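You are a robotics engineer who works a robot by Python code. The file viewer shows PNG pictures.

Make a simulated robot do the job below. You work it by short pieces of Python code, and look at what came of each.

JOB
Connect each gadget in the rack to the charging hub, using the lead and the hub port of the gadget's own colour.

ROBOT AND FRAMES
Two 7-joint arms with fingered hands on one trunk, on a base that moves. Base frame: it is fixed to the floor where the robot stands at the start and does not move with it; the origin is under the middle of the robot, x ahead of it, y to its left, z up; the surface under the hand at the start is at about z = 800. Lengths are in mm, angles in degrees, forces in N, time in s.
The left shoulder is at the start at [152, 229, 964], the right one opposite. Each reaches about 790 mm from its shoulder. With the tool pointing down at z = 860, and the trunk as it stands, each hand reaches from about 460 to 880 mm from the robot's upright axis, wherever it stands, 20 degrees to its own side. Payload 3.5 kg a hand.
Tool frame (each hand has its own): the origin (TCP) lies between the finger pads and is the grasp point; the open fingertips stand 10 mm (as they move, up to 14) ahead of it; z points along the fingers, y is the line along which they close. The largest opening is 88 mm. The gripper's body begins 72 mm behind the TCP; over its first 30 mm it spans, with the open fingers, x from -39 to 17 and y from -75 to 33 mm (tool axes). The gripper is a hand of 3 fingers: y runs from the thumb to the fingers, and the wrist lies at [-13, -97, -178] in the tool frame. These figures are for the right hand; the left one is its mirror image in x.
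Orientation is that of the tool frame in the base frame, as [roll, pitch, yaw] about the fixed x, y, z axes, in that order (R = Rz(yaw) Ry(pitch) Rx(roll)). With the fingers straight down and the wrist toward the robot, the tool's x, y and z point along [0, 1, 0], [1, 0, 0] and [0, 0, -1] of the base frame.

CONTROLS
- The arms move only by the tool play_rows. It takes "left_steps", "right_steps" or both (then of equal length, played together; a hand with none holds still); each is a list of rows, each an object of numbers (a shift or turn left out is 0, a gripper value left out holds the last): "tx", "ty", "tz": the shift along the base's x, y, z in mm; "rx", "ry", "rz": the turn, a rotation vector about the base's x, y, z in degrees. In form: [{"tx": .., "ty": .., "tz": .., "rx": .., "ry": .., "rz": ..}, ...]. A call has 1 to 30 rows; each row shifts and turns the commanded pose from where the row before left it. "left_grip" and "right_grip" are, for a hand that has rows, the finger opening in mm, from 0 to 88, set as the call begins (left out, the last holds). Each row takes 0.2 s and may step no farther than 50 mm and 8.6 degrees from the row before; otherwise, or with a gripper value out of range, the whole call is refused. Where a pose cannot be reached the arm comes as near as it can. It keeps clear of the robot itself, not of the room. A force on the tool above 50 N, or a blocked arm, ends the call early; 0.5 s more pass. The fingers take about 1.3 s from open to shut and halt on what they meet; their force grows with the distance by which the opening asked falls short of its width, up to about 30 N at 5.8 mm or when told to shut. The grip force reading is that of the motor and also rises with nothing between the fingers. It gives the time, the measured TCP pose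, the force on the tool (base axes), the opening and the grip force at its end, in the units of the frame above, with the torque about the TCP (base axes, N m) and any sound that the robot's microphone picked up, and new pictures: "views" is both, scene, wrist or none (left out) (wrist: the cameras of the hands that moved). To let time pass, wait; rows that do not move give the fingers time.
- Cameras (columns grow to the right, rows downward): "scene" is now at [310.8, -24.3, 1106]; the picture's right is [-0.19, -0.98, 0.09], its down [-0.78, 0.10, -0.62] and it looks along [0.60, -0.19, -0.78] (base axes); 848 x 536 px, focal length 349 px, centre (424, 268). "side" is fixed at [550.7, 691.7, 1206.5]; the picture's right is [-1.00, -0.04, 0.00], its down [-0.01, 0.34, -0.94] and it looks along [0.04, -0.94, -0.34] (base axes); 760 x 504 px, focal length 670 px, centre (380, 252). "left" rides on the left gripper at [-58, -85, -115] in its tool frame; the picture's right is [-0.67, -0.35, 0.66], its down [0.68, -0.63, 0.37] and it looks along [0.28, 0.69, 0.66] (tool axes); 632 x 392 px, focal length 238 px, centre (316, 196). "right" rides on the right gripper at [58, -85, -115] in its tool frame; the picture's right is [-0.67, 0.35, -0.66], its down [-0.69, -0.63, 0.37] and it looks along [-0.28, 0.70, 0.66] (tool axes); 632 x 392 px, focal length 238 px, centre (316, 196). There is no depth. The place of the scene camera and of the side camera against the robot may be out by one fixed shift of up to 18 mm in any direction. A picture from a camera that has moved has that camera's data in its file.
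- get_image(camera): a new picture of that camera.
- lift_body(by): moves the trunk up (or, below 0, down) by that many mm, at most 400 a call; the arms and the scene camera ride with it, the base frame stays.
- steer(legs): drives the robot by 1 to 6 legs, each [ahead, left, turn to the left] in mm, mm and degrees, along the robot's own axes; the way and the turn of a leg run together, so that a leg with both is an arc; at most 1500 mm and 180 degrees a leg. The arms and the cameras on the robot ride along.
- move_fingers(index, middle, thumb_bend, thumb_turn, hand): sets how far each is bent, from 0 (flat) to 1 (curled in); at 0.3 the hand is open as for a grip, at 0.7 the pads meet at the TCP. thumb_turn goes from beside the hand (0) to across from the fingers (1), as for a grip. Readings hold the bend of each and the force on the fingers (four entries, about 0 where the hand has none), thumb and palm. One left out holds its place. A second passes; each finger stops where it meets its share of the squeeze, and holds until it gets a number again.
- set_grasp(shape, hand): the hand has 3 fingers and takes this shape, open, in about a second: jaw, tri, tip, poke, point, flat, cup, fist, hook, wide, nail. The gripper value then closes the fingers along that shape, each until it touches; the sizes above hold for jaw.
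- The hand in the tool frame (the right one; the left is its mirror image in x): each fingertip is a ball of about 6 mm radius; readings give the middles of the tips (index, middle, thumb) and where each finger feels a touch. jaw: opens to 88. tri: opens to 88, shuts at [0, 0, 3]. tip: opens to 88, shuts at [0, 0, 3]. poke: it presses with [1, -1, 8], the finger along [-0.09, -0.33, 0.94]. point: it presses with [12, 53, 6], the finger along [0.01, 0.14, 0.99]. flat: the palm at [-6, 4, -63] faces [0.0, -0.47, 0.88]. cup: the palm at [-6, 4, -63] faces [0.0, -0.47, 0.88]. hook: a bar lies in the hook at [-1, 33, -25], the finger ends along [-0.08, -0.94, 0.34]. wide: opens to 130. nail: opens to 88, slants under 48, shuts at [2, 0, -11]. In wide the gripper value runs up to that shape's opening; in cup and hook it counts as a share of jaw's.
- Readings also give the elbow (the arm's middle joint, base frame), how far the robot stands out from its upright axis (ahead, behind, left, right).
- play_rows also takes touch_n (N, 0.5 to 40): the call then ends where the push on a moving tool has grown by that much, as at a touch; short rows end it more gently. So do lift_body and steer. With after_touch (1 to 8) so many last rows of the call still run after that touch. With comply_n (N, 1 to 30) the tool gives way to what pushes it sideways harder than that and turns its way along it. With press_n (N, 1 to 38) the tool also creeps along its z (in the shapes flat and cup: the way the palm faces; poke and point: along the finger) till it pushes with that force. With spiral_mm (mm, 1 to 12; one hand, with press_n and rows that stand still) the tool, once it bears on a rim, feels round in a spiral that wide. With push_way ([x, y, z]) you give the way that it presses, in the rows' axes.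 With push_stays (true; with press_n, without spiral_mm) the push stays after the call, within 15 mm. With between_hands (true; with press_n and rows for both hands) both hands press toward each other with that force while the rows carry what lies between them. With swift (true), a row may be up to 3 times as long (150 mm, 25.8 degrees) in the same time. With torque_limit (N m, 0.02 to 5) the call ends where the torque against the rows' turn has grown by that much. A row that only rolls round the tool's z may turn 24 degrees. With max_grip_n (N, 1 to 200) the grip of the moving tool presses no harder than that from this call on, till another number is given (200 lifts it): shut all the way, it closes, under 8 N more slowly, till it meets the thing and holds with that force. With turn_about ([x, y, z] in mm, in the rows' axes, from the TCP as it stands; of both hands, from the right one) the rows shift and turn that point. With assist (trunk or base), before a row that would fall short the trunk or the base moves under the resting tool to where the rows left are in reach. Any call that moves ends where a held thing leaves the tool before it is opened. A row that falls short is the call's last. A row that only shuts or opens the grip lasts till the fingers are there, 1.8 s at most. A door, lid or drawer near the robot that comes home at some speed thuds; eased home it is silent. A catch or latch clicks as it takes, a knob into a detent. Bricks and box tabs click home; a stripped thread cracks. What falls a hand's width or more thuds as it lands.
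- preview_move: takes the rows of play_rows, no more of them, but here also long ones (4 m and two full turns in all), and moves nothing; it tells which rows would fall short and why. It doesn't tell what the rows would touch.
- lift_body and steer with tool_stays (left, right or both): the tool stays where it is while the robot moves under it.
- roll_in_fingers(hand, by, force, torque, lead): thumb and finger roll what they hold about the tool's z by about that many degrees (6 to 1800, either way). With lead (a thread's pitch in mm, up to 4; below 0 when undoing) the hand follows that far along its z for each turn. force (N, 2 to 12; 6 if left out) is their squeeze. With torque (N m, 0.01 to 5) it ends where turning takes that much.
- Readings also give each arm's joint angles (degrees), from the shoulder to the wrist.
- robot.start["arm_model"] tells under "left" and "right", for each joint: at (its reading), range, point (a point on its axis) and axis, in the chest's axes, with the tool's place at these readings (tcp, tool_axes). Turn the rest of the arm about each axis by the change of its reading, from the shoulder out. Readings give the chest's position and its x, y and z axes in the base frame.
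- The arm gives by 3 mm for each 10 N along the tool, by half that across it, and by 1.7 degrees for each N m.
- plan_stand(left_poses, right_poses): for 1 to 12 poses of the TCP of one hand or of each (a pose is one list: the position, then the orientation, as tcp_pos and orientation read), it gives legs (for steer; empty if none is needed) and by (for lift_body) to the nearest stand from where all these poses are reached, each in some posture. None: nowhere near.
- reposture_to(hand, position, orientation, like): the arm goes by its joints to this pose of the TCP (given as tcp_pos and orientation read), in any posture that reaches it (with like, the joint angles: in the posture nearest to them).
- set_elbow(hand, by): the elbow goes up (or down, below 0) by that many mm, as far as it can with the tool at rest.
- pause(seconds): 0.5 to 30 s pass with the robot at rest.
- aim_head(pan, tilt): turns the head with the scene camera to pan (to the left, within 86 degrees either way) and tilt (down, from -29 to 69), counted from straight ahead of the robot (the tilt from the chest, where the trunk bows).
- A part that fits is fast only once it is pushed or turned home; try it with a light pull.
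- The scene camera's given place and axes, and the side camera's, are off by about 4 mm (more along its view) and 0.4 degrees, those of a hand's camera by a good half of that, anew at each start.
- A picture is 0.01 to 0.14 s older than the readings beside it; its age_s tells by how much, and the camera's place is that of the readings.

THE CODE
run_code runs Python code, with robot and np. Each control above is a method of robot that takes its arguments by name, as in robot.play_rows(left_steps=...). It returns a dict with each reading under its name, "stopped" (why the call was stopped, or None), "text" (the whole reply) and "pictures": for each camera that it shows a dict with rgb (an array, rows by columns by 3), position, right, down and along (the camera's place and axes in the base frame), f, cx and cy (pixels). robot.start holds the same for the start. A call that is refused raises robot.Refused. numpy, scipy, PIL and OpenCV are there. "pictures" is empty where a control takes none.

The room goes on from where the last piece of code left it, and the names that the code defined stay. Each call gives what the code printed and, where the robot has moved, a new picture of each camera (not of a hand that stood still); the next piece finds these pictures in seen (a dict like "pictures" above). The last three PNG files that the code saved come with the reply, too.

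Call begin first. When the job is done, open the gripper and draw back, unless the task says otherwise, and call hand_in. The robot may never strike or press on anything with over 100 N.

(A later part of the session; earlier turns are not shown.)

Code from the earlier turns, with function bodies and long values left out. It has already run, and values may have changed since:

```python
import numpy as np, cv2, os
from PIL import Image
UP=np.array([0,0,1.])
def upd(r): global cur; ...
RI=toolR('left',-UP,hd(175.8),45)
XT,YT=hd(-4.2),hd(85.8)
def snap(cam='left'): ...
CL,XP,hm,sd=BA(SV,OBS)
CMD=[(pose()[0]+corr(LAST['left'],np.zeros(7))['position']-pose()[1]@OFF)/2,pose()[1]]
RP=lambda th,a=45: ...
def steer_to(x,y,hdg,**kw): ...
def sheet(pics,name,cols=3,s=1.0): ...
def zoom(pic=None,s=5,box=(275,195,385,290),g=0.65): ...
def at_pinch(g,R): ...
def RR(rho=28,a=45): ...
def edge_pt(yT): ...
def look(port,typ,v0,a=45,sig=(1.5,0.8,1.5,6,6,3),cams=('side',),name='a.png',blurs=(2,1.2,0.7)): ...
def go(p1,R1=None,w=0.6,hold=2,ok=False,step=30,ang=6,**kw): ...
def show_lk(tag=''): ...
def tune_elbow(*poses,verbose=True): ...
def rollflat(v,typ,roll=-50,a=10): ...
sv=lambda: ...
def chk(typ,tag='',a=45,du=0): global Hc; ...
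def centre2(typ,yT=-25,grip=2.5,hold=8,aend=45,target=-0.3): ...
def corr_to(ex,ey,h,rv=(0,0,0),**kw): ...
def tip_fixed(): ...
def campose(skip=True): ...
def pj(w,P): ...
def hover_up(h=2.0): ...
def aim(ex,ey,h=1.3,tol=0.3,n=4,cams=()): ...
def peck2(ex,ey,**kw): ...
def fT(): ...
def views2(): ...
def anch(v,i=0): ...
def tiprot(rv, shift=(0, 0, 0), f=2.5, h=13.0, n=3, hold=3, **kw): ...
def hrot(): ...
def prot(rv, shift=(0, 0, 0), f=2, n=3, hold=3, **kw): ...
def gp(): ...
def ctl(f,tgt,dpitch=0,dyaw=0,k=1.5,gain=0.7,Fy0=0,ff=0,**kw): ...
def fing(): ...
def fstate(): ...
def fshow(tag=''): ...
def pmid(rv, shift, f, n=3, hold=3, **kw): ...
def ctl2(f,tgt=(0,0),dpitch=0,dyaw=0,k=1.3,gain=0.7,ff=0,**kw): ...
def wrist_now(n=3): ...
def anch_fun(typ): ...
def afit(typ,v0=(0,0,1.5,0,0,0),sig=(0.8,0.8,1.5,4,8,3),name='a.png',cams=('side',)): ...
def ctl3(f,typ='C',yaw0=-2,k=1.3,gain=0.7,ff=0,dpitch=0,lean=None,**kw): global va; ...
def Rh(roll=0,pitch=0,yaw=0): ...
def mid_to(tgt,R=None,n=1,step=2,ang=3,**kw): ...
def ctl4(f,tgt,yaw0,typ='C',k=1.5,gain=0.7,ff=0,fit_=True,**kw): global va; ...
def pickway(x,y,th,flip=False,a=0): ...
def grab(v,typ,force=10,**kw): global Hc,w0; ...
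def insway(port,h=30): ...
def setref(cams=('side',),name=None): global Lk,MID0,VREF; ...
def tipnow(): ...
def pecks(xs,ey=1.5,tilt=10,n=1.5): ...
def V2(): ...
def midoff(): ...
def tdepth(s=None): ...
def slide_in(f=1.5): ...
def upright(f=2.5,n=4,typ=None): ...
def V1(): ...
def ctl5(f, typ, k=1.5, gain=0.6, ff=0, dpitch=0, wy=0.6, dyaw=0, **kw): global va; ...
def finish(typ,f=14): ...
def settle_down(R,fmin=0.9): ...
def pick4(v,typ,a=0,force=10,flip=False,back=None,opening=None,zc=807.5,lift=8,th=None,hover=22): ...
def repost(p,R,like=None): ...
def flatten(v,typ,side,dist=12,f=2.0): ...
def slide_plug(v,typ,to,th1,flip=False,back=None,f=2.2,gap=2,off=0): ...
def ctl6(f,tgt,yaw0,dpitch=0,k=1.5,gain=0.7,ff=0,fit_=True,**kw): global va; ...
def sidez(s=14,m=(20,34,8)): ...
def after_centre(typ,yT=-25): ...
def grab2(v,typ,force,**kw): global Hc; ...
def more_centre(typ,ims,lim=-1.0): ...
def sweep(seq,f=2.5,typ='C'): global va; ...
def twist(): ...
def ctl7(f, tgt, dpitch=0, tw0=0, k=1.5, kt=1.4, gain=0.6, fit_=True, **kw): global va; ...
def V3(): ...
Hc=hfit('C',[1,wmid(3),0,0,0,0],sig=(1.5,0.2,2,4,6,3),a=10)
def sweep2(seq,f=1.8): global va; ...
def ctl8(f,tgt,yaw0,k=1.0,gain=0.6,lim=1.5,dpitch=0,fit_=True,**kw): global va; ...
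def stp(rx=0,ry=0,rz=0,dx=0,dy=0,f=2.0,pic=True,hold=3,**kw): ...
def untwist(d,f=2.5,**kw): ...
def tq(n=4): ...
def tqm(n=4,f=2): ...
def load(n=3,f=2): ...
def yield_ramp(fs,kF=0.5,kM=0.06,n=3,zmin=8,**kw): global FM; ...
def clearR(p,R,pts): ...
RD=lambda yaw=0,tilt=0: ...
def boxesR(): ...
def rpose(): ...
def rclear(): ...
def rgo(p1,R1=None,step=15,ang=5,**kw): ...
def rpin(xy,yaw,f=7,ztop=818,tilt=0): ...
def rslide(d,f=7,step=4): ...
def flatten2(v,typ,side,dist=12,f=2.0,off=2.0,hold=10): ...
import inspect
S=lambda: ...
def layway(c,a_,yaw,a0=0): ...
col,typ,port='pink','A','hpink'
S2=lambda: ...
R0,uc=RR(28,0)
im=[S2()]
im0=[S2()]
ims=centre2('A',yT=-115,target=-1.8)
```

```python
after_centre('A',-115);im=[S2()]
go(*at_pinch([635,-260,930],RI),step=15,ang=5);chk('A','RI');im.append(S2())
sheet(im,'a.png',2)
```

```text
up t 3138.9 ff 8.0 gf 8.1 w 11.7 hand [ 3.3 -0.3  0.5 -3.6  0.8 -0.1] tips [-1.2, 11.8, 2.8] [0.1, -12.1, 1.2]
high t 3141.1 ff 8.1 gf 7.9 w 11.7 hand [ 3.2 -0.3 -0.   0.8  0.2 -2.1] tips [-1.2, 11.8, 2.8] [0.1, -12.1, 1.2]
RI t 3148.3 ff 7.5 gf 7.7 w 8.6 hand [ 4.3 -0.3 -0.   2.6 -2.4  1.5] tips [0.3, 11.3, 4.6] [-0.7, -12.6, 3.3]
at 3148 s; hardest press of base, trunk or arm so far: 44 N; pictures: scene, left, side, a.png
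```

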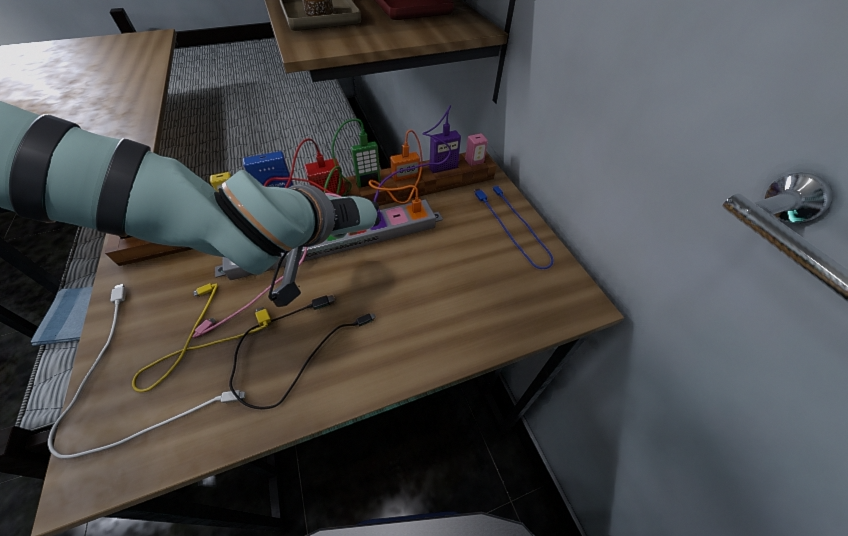

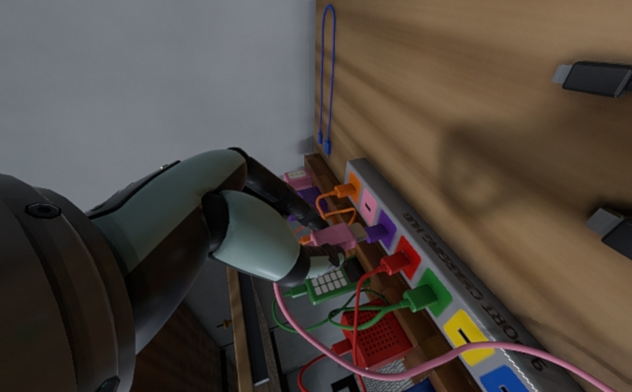

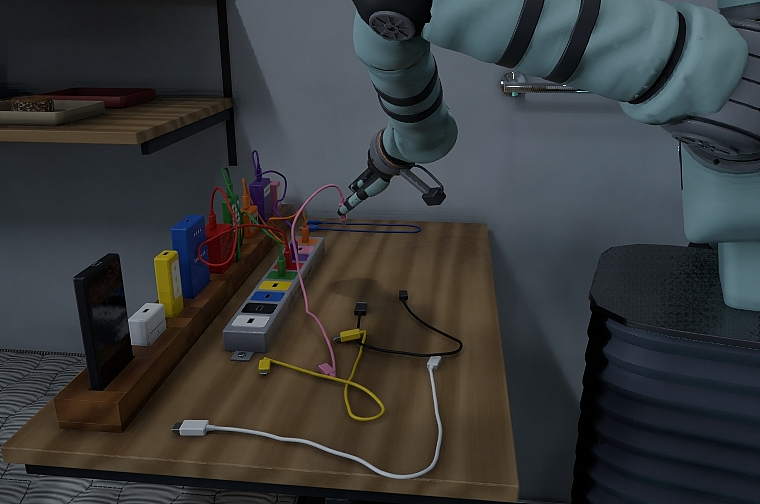

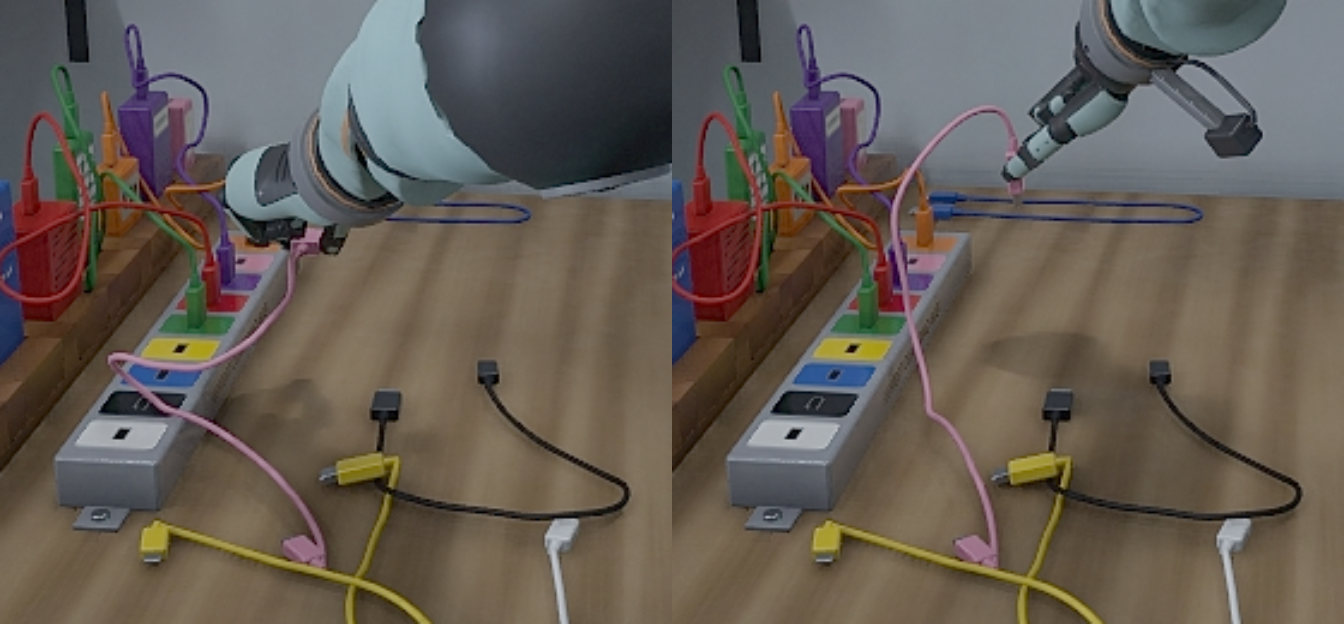

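```python
steer_to(105,-125,-35,tool_stays='left');tune_elbow(at_pinch(XP[port]+[0,0,30],RI),tuple(CMD));chk('A','steered')
go(*at_pinch([660,-380,930],RI),step=12);im=[S2()]
go(*at_pinch([655,-470,925],RI),step=12);im.append(S2());chk('A','right')
sheet(im,'a.png',2)
```

```text
steer None [98.4, -125.7, -34.9] [532.0, 253.0, 518.0, 367.0]
elbow: q3 -80 score 60 dz -85 [ 78  76 -78 133  44 -67  43] 1137
steered t 3152.3 ff 8.2 gf 7.9 w 10.3 hand [ 4.2 -0.3 -0.1  3.9 -3.3 -1.2] tips [-0.5, 12.3, 4.2] [-0.4, -11.9, 1.7]
right t 3157.9 ff 7.6 gf 8.0 w 9.6 hand [ 4.6 -0.3 -0.6  1.8 -7.  -0.2] tips [-1.1, 10.3, 3.3] [0.4, -12.9, 3.2]
at 3158 s; hardest press of base, trunk or arm so far: 44 N; pictures: scene, right, left, side, a.png
```

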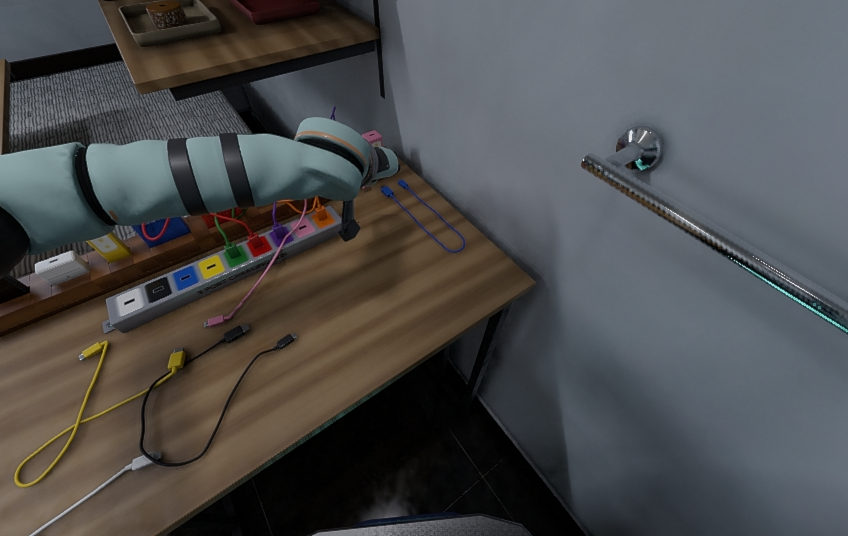

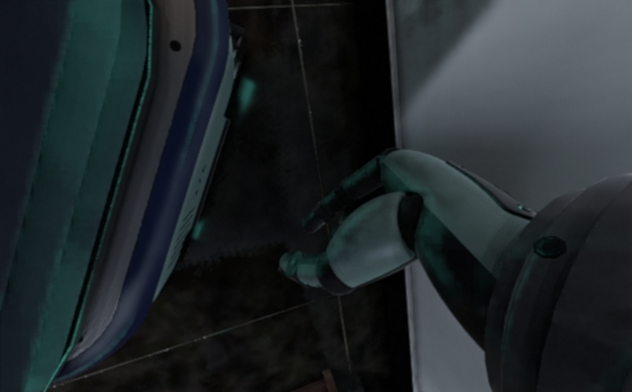

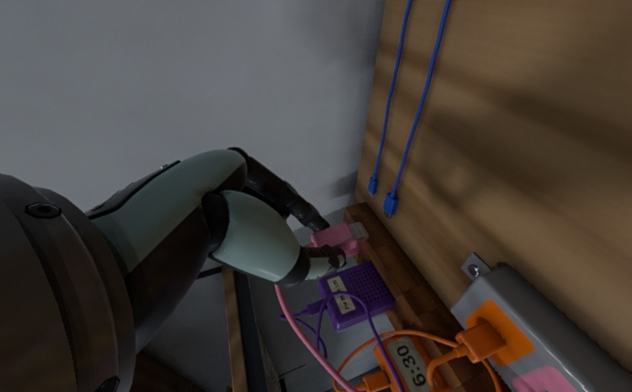

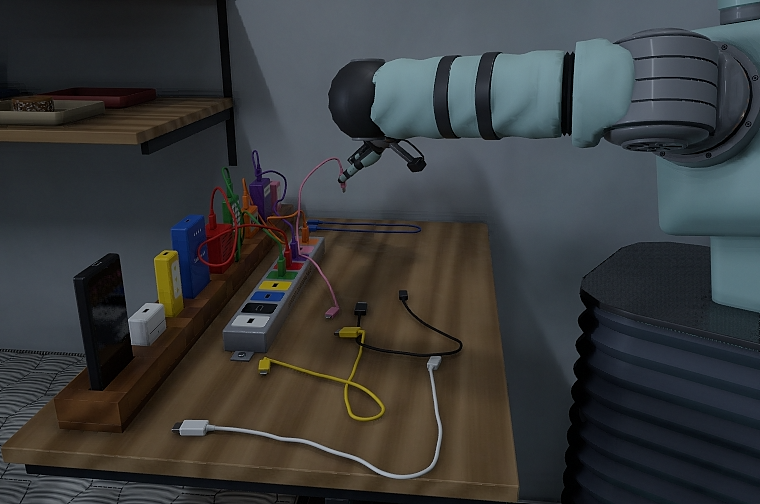

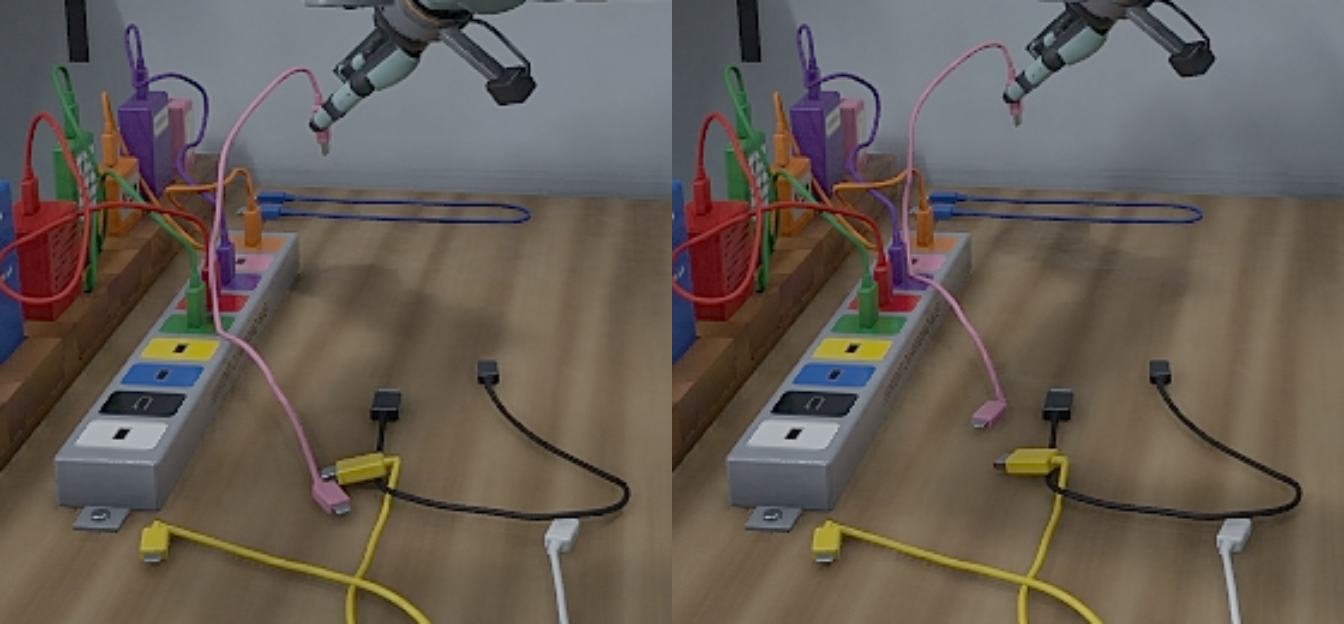

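```python
go(*at_pinch([690,-385,920],RI),step=10)
go(*at_pinch(XP[port]+[0,0,52],RI),step=8);chk('A','hover')
Lk=look(port,typ,Hc['v'],sig=(1.5,0.3,1.5,5,6,3),cams=('side',))
Image.fromarray(S2()).save('b.png')
```

```text
hover t 3162.7 ff 9.0 gf 7.5 w 11.3 hand [ 4.6 -0.4 -0.7  4.  -6.6 -0.7] tips [-0.4, 11.0, 3.4] [-0.8, -13.7, 2.4]
cam fix [0.35 0.11 0.33] 1 rms 0.0
hand [ 4.58 -0.6  -0.54  4.42 -6.25 -0.36] shift [ 0.17  0.13 -0.31] | tip-port (x,y,z) [-1.01, -0.43, 26.04] tilt [ 0.77  6.18 -4.49] tool-cmd [ 0.06 -0.66  0.13]
at 3163 s; hardest press of base, trunk or arm so far: 44 N; pictures: scene, left, side, a.png, b.png
```

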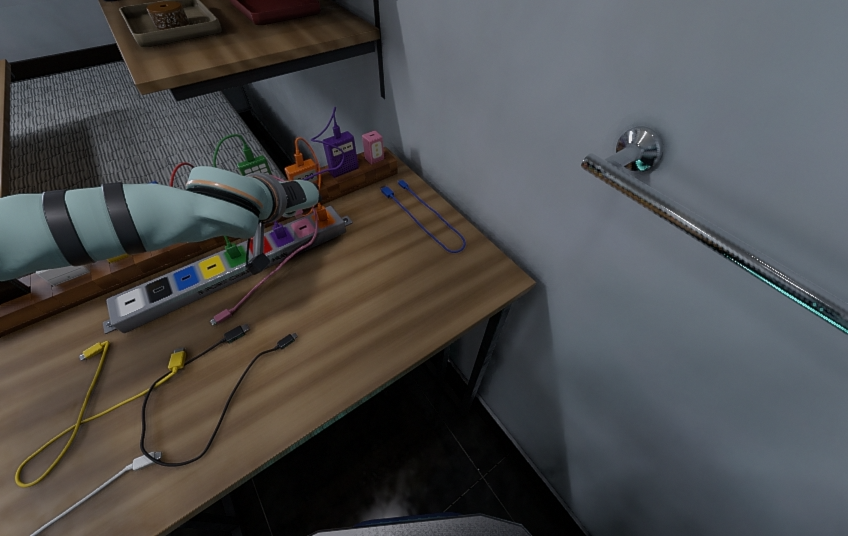

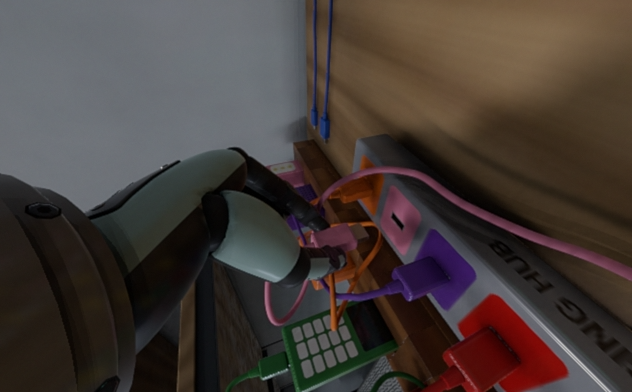

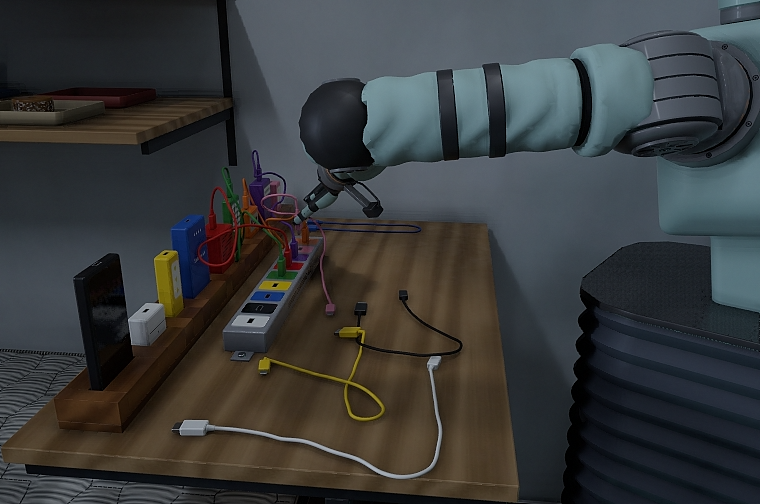

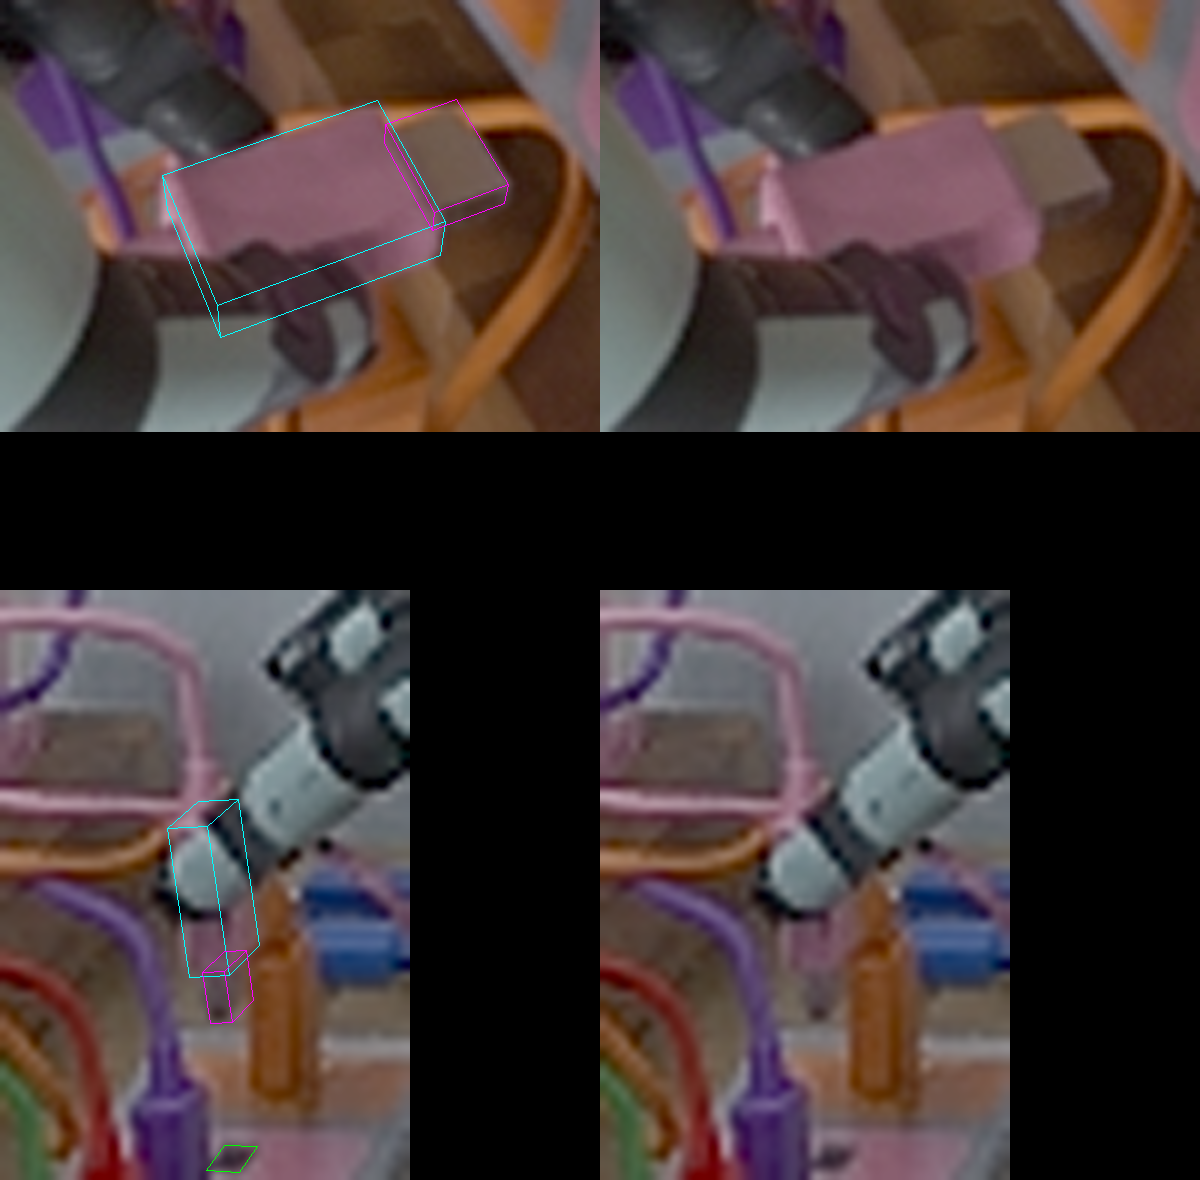

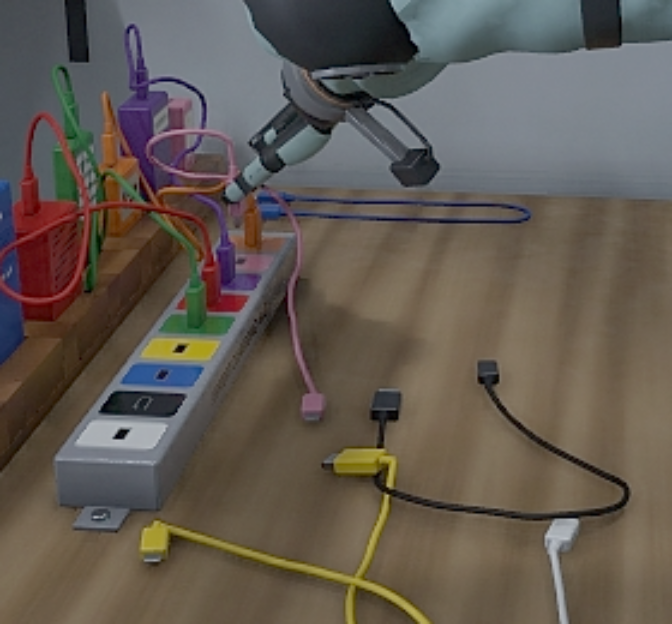

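```python
corr_to(0,0,9,rv=-YT*6.0+UP*3)
Lk=look(port,typ,Lk['v'],sig=(1.5,0.3,1.5,5,6,3),cams=('side',))
setref();print(cur['left_mean force'],cur['left_finger forces'])
```

```text
cam fix [-0.8  -0.64 -0.66] 1 rms 0.01
hand [ 4.65 -0.8  -0.8   6.66 -3.18 -0.75] shift [-0.04  0.14 -0.4 ] | tip-port (x,y,z) [1.4, -0.5, 8.47] tilt [ 0.48 -3.16 -3.72] tool-cmd [-0.13 -1.41 -0.4 ]
ref e [1.43, -0.47, 8.51] tilt [ 0.4 -3.2 -4.4] hand [ 4.6 -0.8 -0.8  7.3 -3.1 -0.6]
[0.61, 0.04, 0.0] [8.9, 0.1, 0.0, 0.0, 9.0, 0.0]
at 3165 s; hardest press of base, trunk or arm so far: 44 N; pictures: scene, left, side, a.png
```

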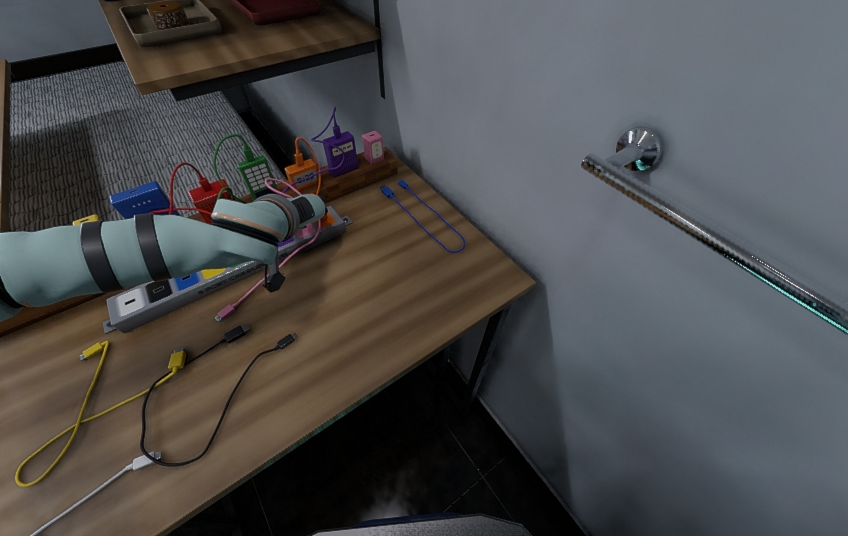

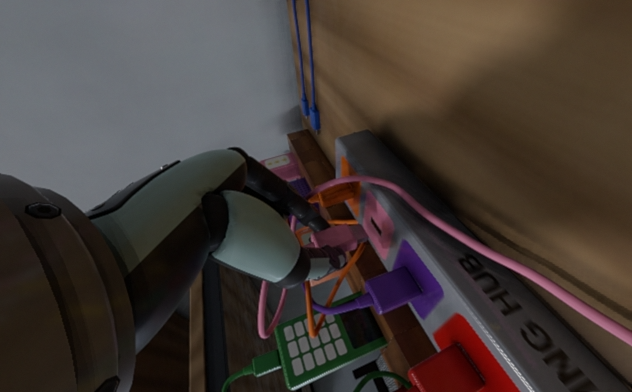

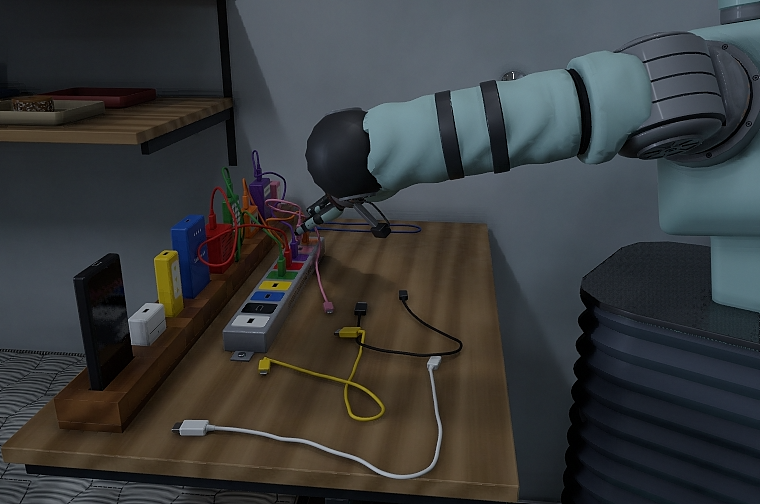

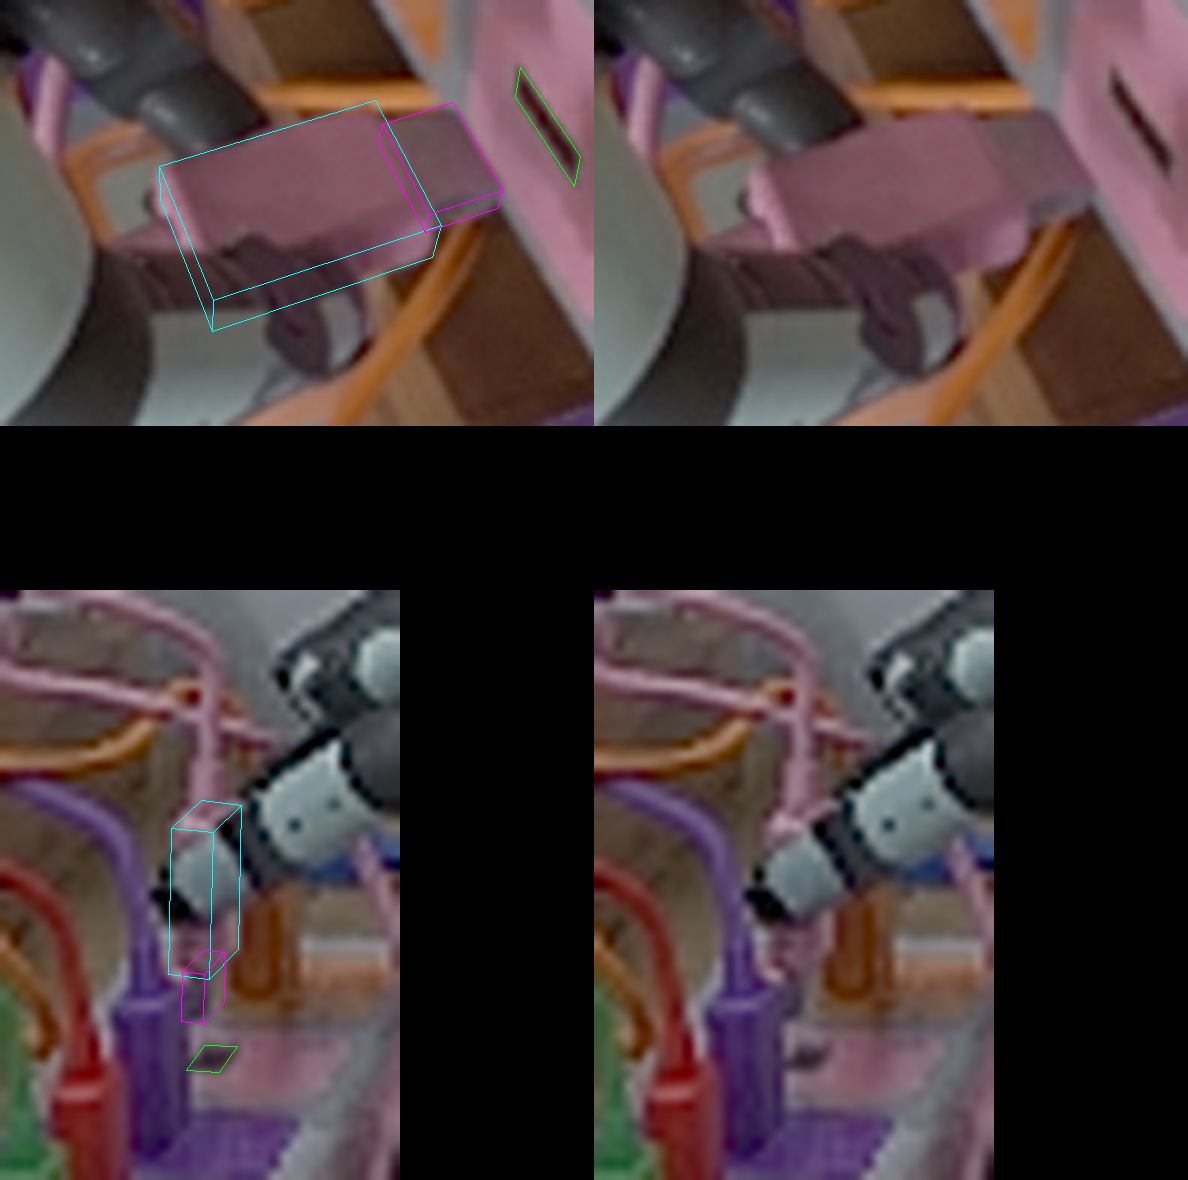

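```python
corr_to(0,1.5,4,rv=XT*9.6+YT*2+UP*1.5);tipnow();show_lk('tilted')
ims=[];ok=pecks([0.3,0.9,-0.3,1.5,-0.9]);print(ok)
sheet(ims,'a.png',4)
```

```text
tilted e [-0.31, 1.51, 5.28] tilt [10.3 -1.4 -3.3] hand [ 4.6 -0.8 -0.8  7.3 -3.1 -0.6]
peck 0.3 air [0.3 2.3 2.1] down [ 0.1  1.  -1.5] corner -2.5 F [-0.4  0.2 -0.1]
True
at 3173 s; hardest press of base, trunk or arm so far: 44 N; pictures: scene, left, side, a.png
```

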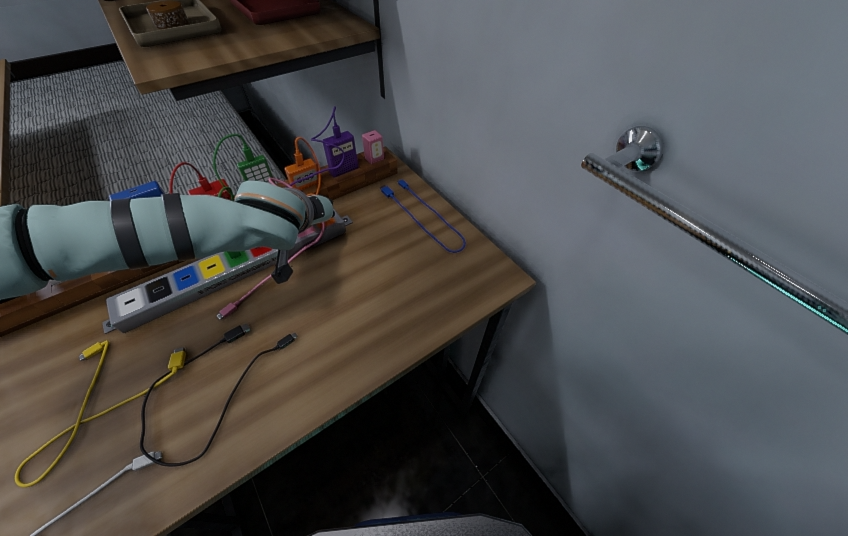

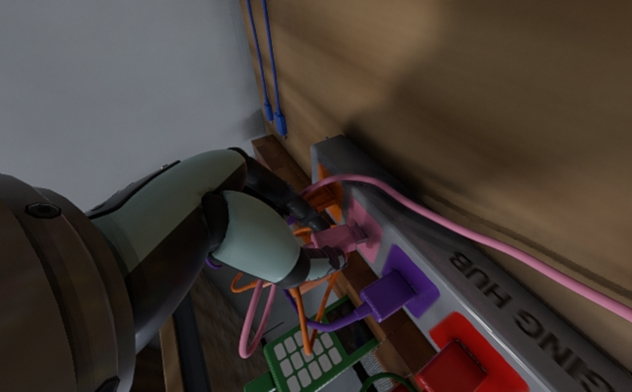

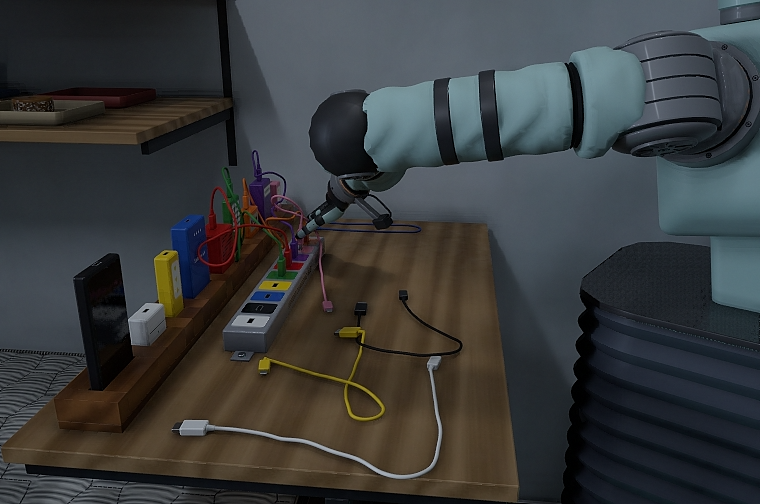

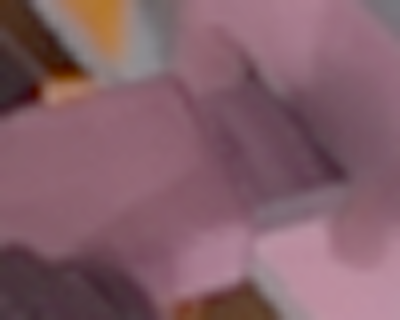

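```python
MO=midoff();print(MO);ims=[]
slide_in();upright()
va=afit(typ,v0=(0,0,2,0,0,0),name='b.png')
sheet(ims,'a.png',4)
```

```text
[-0.94  0.41 25.54]
slide e [ 0.5  0.6 -1.8] F [-0.1  0.3  1.3]
slide e [-0.3 -1.2 -2.3] F [-0.7  0.8  1.2]
up depth 2.3 mid [-0.6 -3.2 23.3] line y3 r13 gz 22.3 F [-0.5  0.7  2. ] hand [ 6. -4.  7.] ff 8.9  
up depth 2.1 mid [-1.8 -0.7 23.4] line y-0 r10 gz 22.6 F [-0.4  0.1  2.7] hand [ 3. -4.  4.] ff 9.2  
up depth 2.8 mid [-1.2 -1.1 22.8] line y-1 r8 gz 21.8 F [-0.5 -0.4  3.1] hand [ 1. -4.  1.] ff 9.1  
up depth 2.3 mid [-1.8 -0.9 23.2] line y2 r3 gz 23.1 F [-0.3 -0.4  2. ] hand [-0. -4.  4.] ff 9.2  
afit port [-0.3  0.5] depth 1.6 tilt [ 3.2 -0.8 -0.9] sd [0.3 0.2 0.1 0.5 0.6 1.3]
at 3185 s; hardest press of base, trunk or arm so far: 44 N; pictures: scene, left, side, b.png, a.png
```

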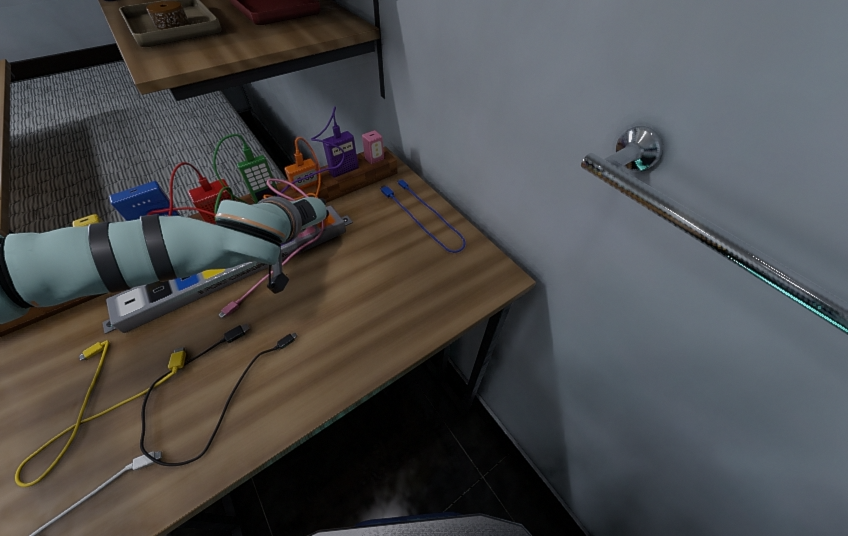

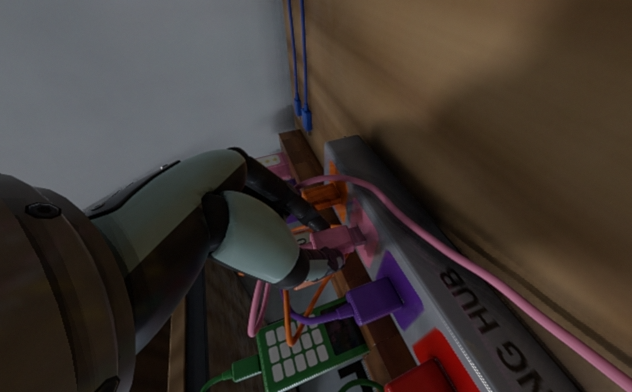

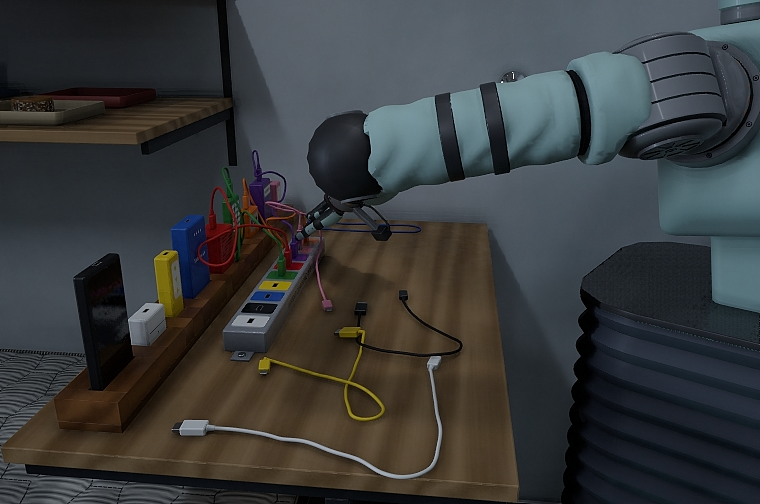

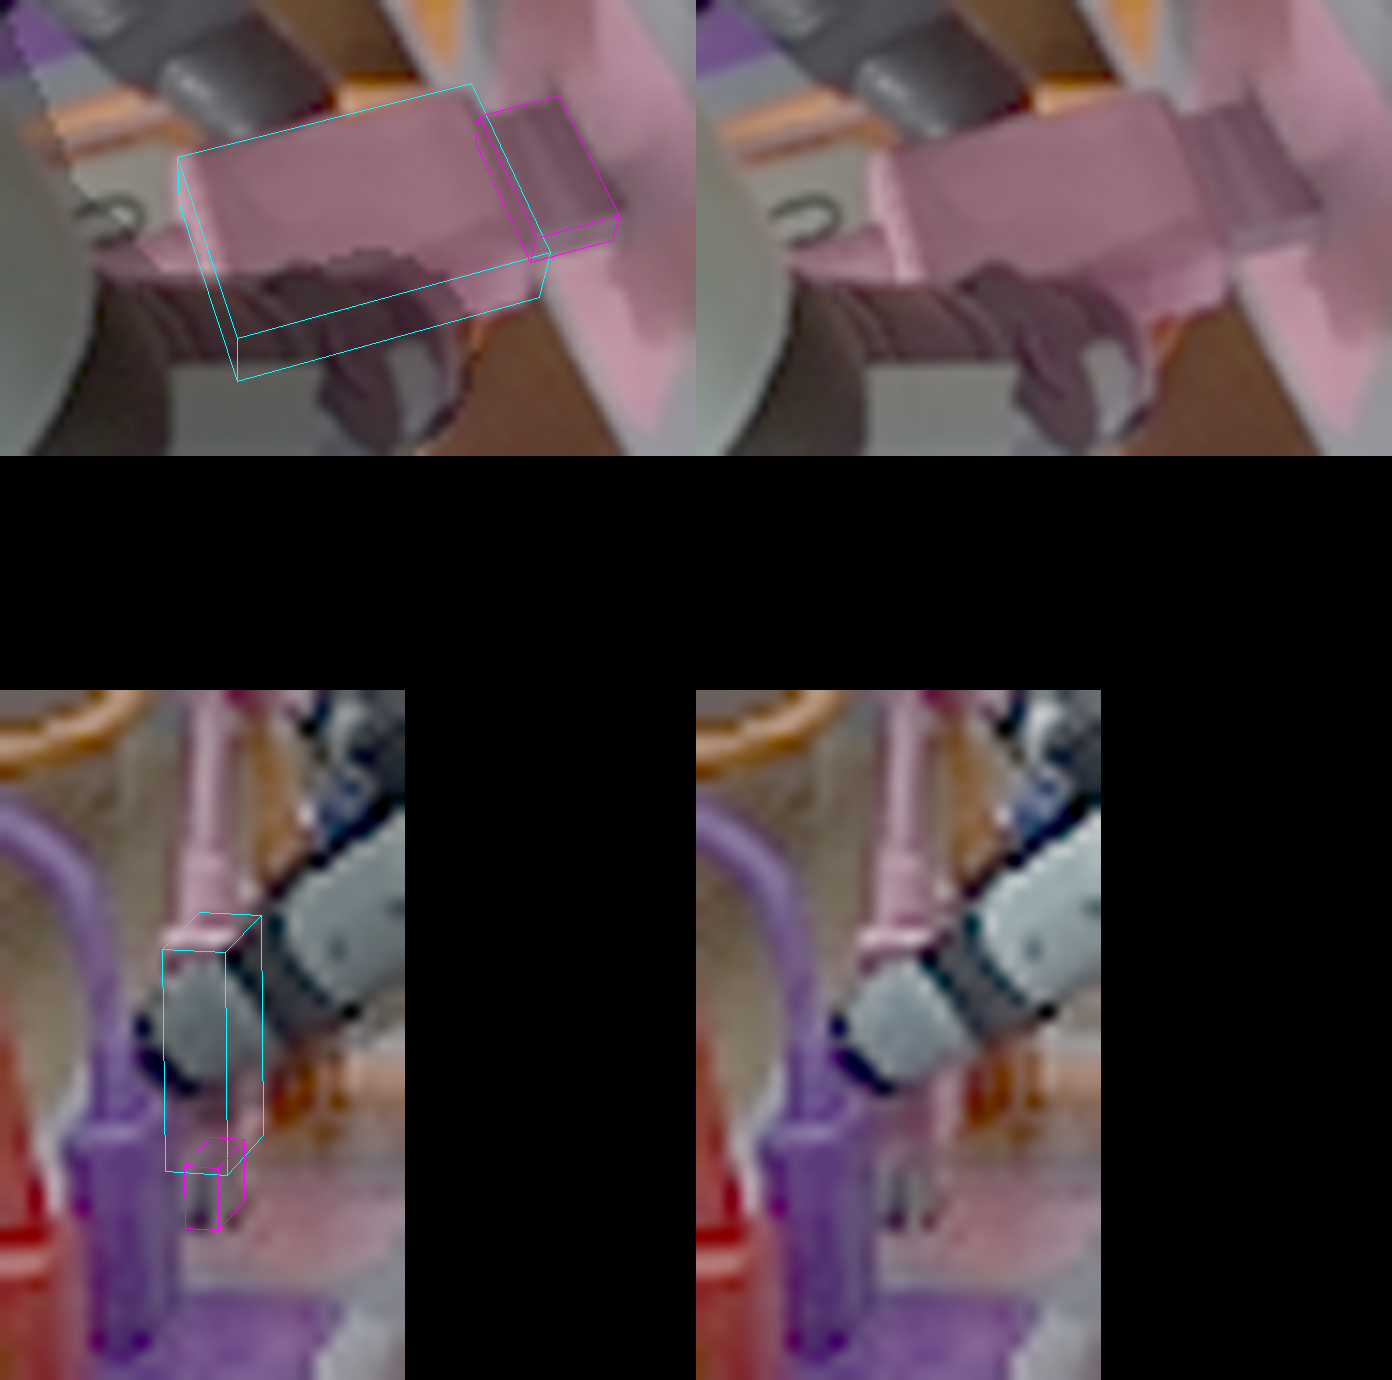

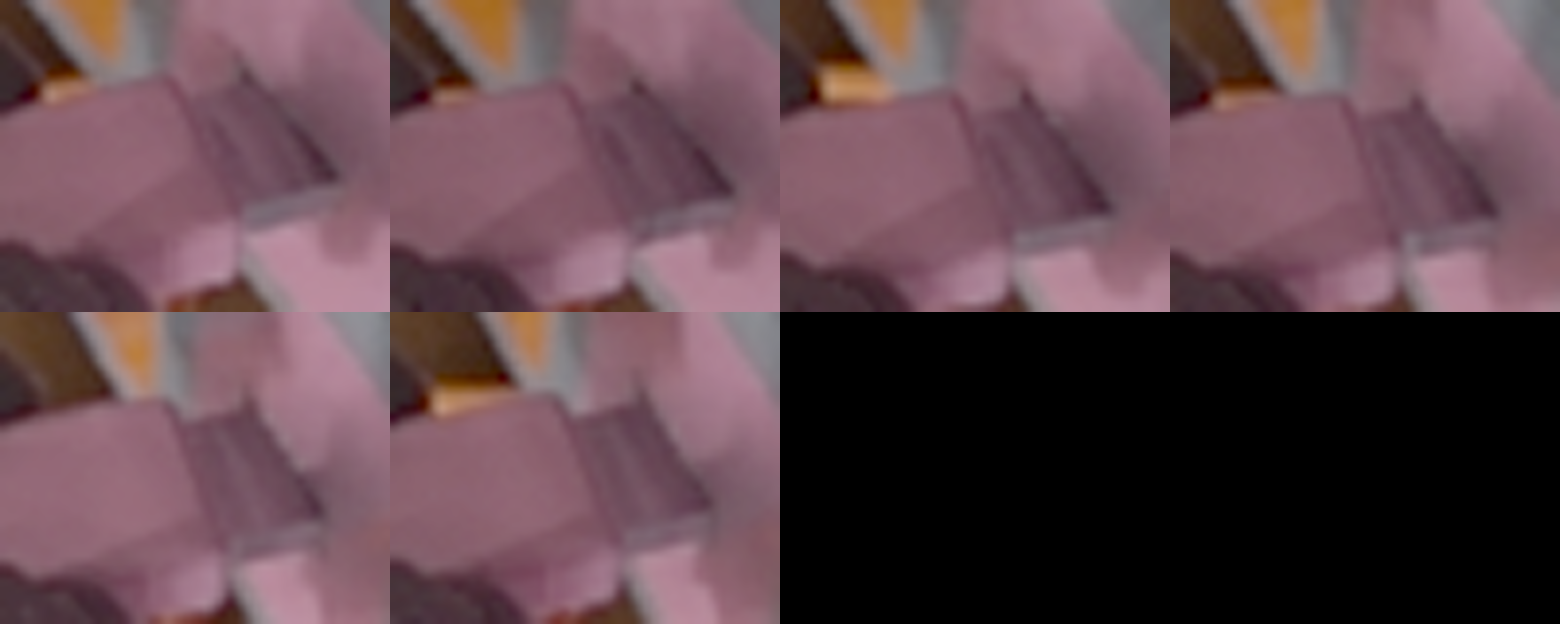

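```python
ims=[]
for i in range(5):
    ctl5(2.8,typ,dpitch=4,wy=0.4)
sheet(ims,'a.png',4);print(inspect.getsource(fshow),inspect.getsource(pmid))
```

```text
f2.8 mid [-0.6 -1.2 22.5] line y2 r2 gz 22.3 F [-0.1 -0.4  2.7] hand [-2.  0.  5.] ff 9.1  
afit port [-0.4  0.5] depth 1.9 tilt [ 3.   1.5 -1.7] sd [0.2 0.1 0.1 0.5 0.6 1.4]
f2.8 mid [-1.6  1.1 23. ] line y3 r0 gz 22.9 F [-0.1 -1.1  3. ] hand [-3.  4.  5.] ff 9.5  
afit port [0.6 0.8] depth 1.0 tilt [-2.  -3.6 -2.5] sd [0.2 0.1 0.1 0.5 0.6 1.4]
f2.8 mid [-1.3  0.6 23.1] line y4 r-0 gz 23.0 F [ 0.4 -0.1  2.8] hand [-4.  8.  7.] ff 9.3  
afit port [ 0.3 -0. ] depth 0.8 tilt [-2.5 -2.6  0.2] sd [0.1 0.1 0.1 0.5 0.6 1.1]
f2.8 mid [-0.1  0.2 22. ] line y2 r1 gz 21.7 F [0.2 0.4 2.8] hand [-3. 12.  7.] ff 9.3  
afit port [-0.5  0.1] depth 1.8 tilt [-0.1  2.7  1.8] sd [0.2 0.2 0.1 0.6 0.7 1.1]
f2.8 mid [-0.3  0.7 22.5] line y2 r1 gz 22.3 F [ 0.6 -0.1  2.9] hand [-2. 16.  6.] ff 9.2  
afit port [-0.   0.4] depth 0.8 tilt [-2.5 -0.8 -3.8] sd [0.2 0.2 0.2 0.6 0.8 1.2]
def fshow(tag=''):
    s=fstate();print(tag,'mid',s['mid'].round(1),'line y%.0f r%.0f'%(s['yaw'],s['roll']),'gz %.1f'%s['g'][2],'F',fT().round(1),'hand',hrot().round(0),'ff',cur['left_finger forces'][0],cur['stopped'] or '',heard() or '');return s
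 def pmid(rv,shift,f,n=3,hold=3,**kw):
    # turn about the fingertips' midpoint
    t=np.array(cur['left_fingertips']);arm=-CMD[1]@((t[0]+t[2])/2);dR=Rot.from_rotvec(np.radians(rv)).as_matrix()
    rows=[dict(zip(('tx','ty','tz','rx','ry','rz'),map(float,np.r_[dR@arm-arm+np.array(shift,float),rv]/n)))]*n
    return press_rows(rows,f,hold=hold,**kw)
at 3192 s; hardest press of base, trunk or arm so far: 44 N; pictures: scene, left, side, a.png
```

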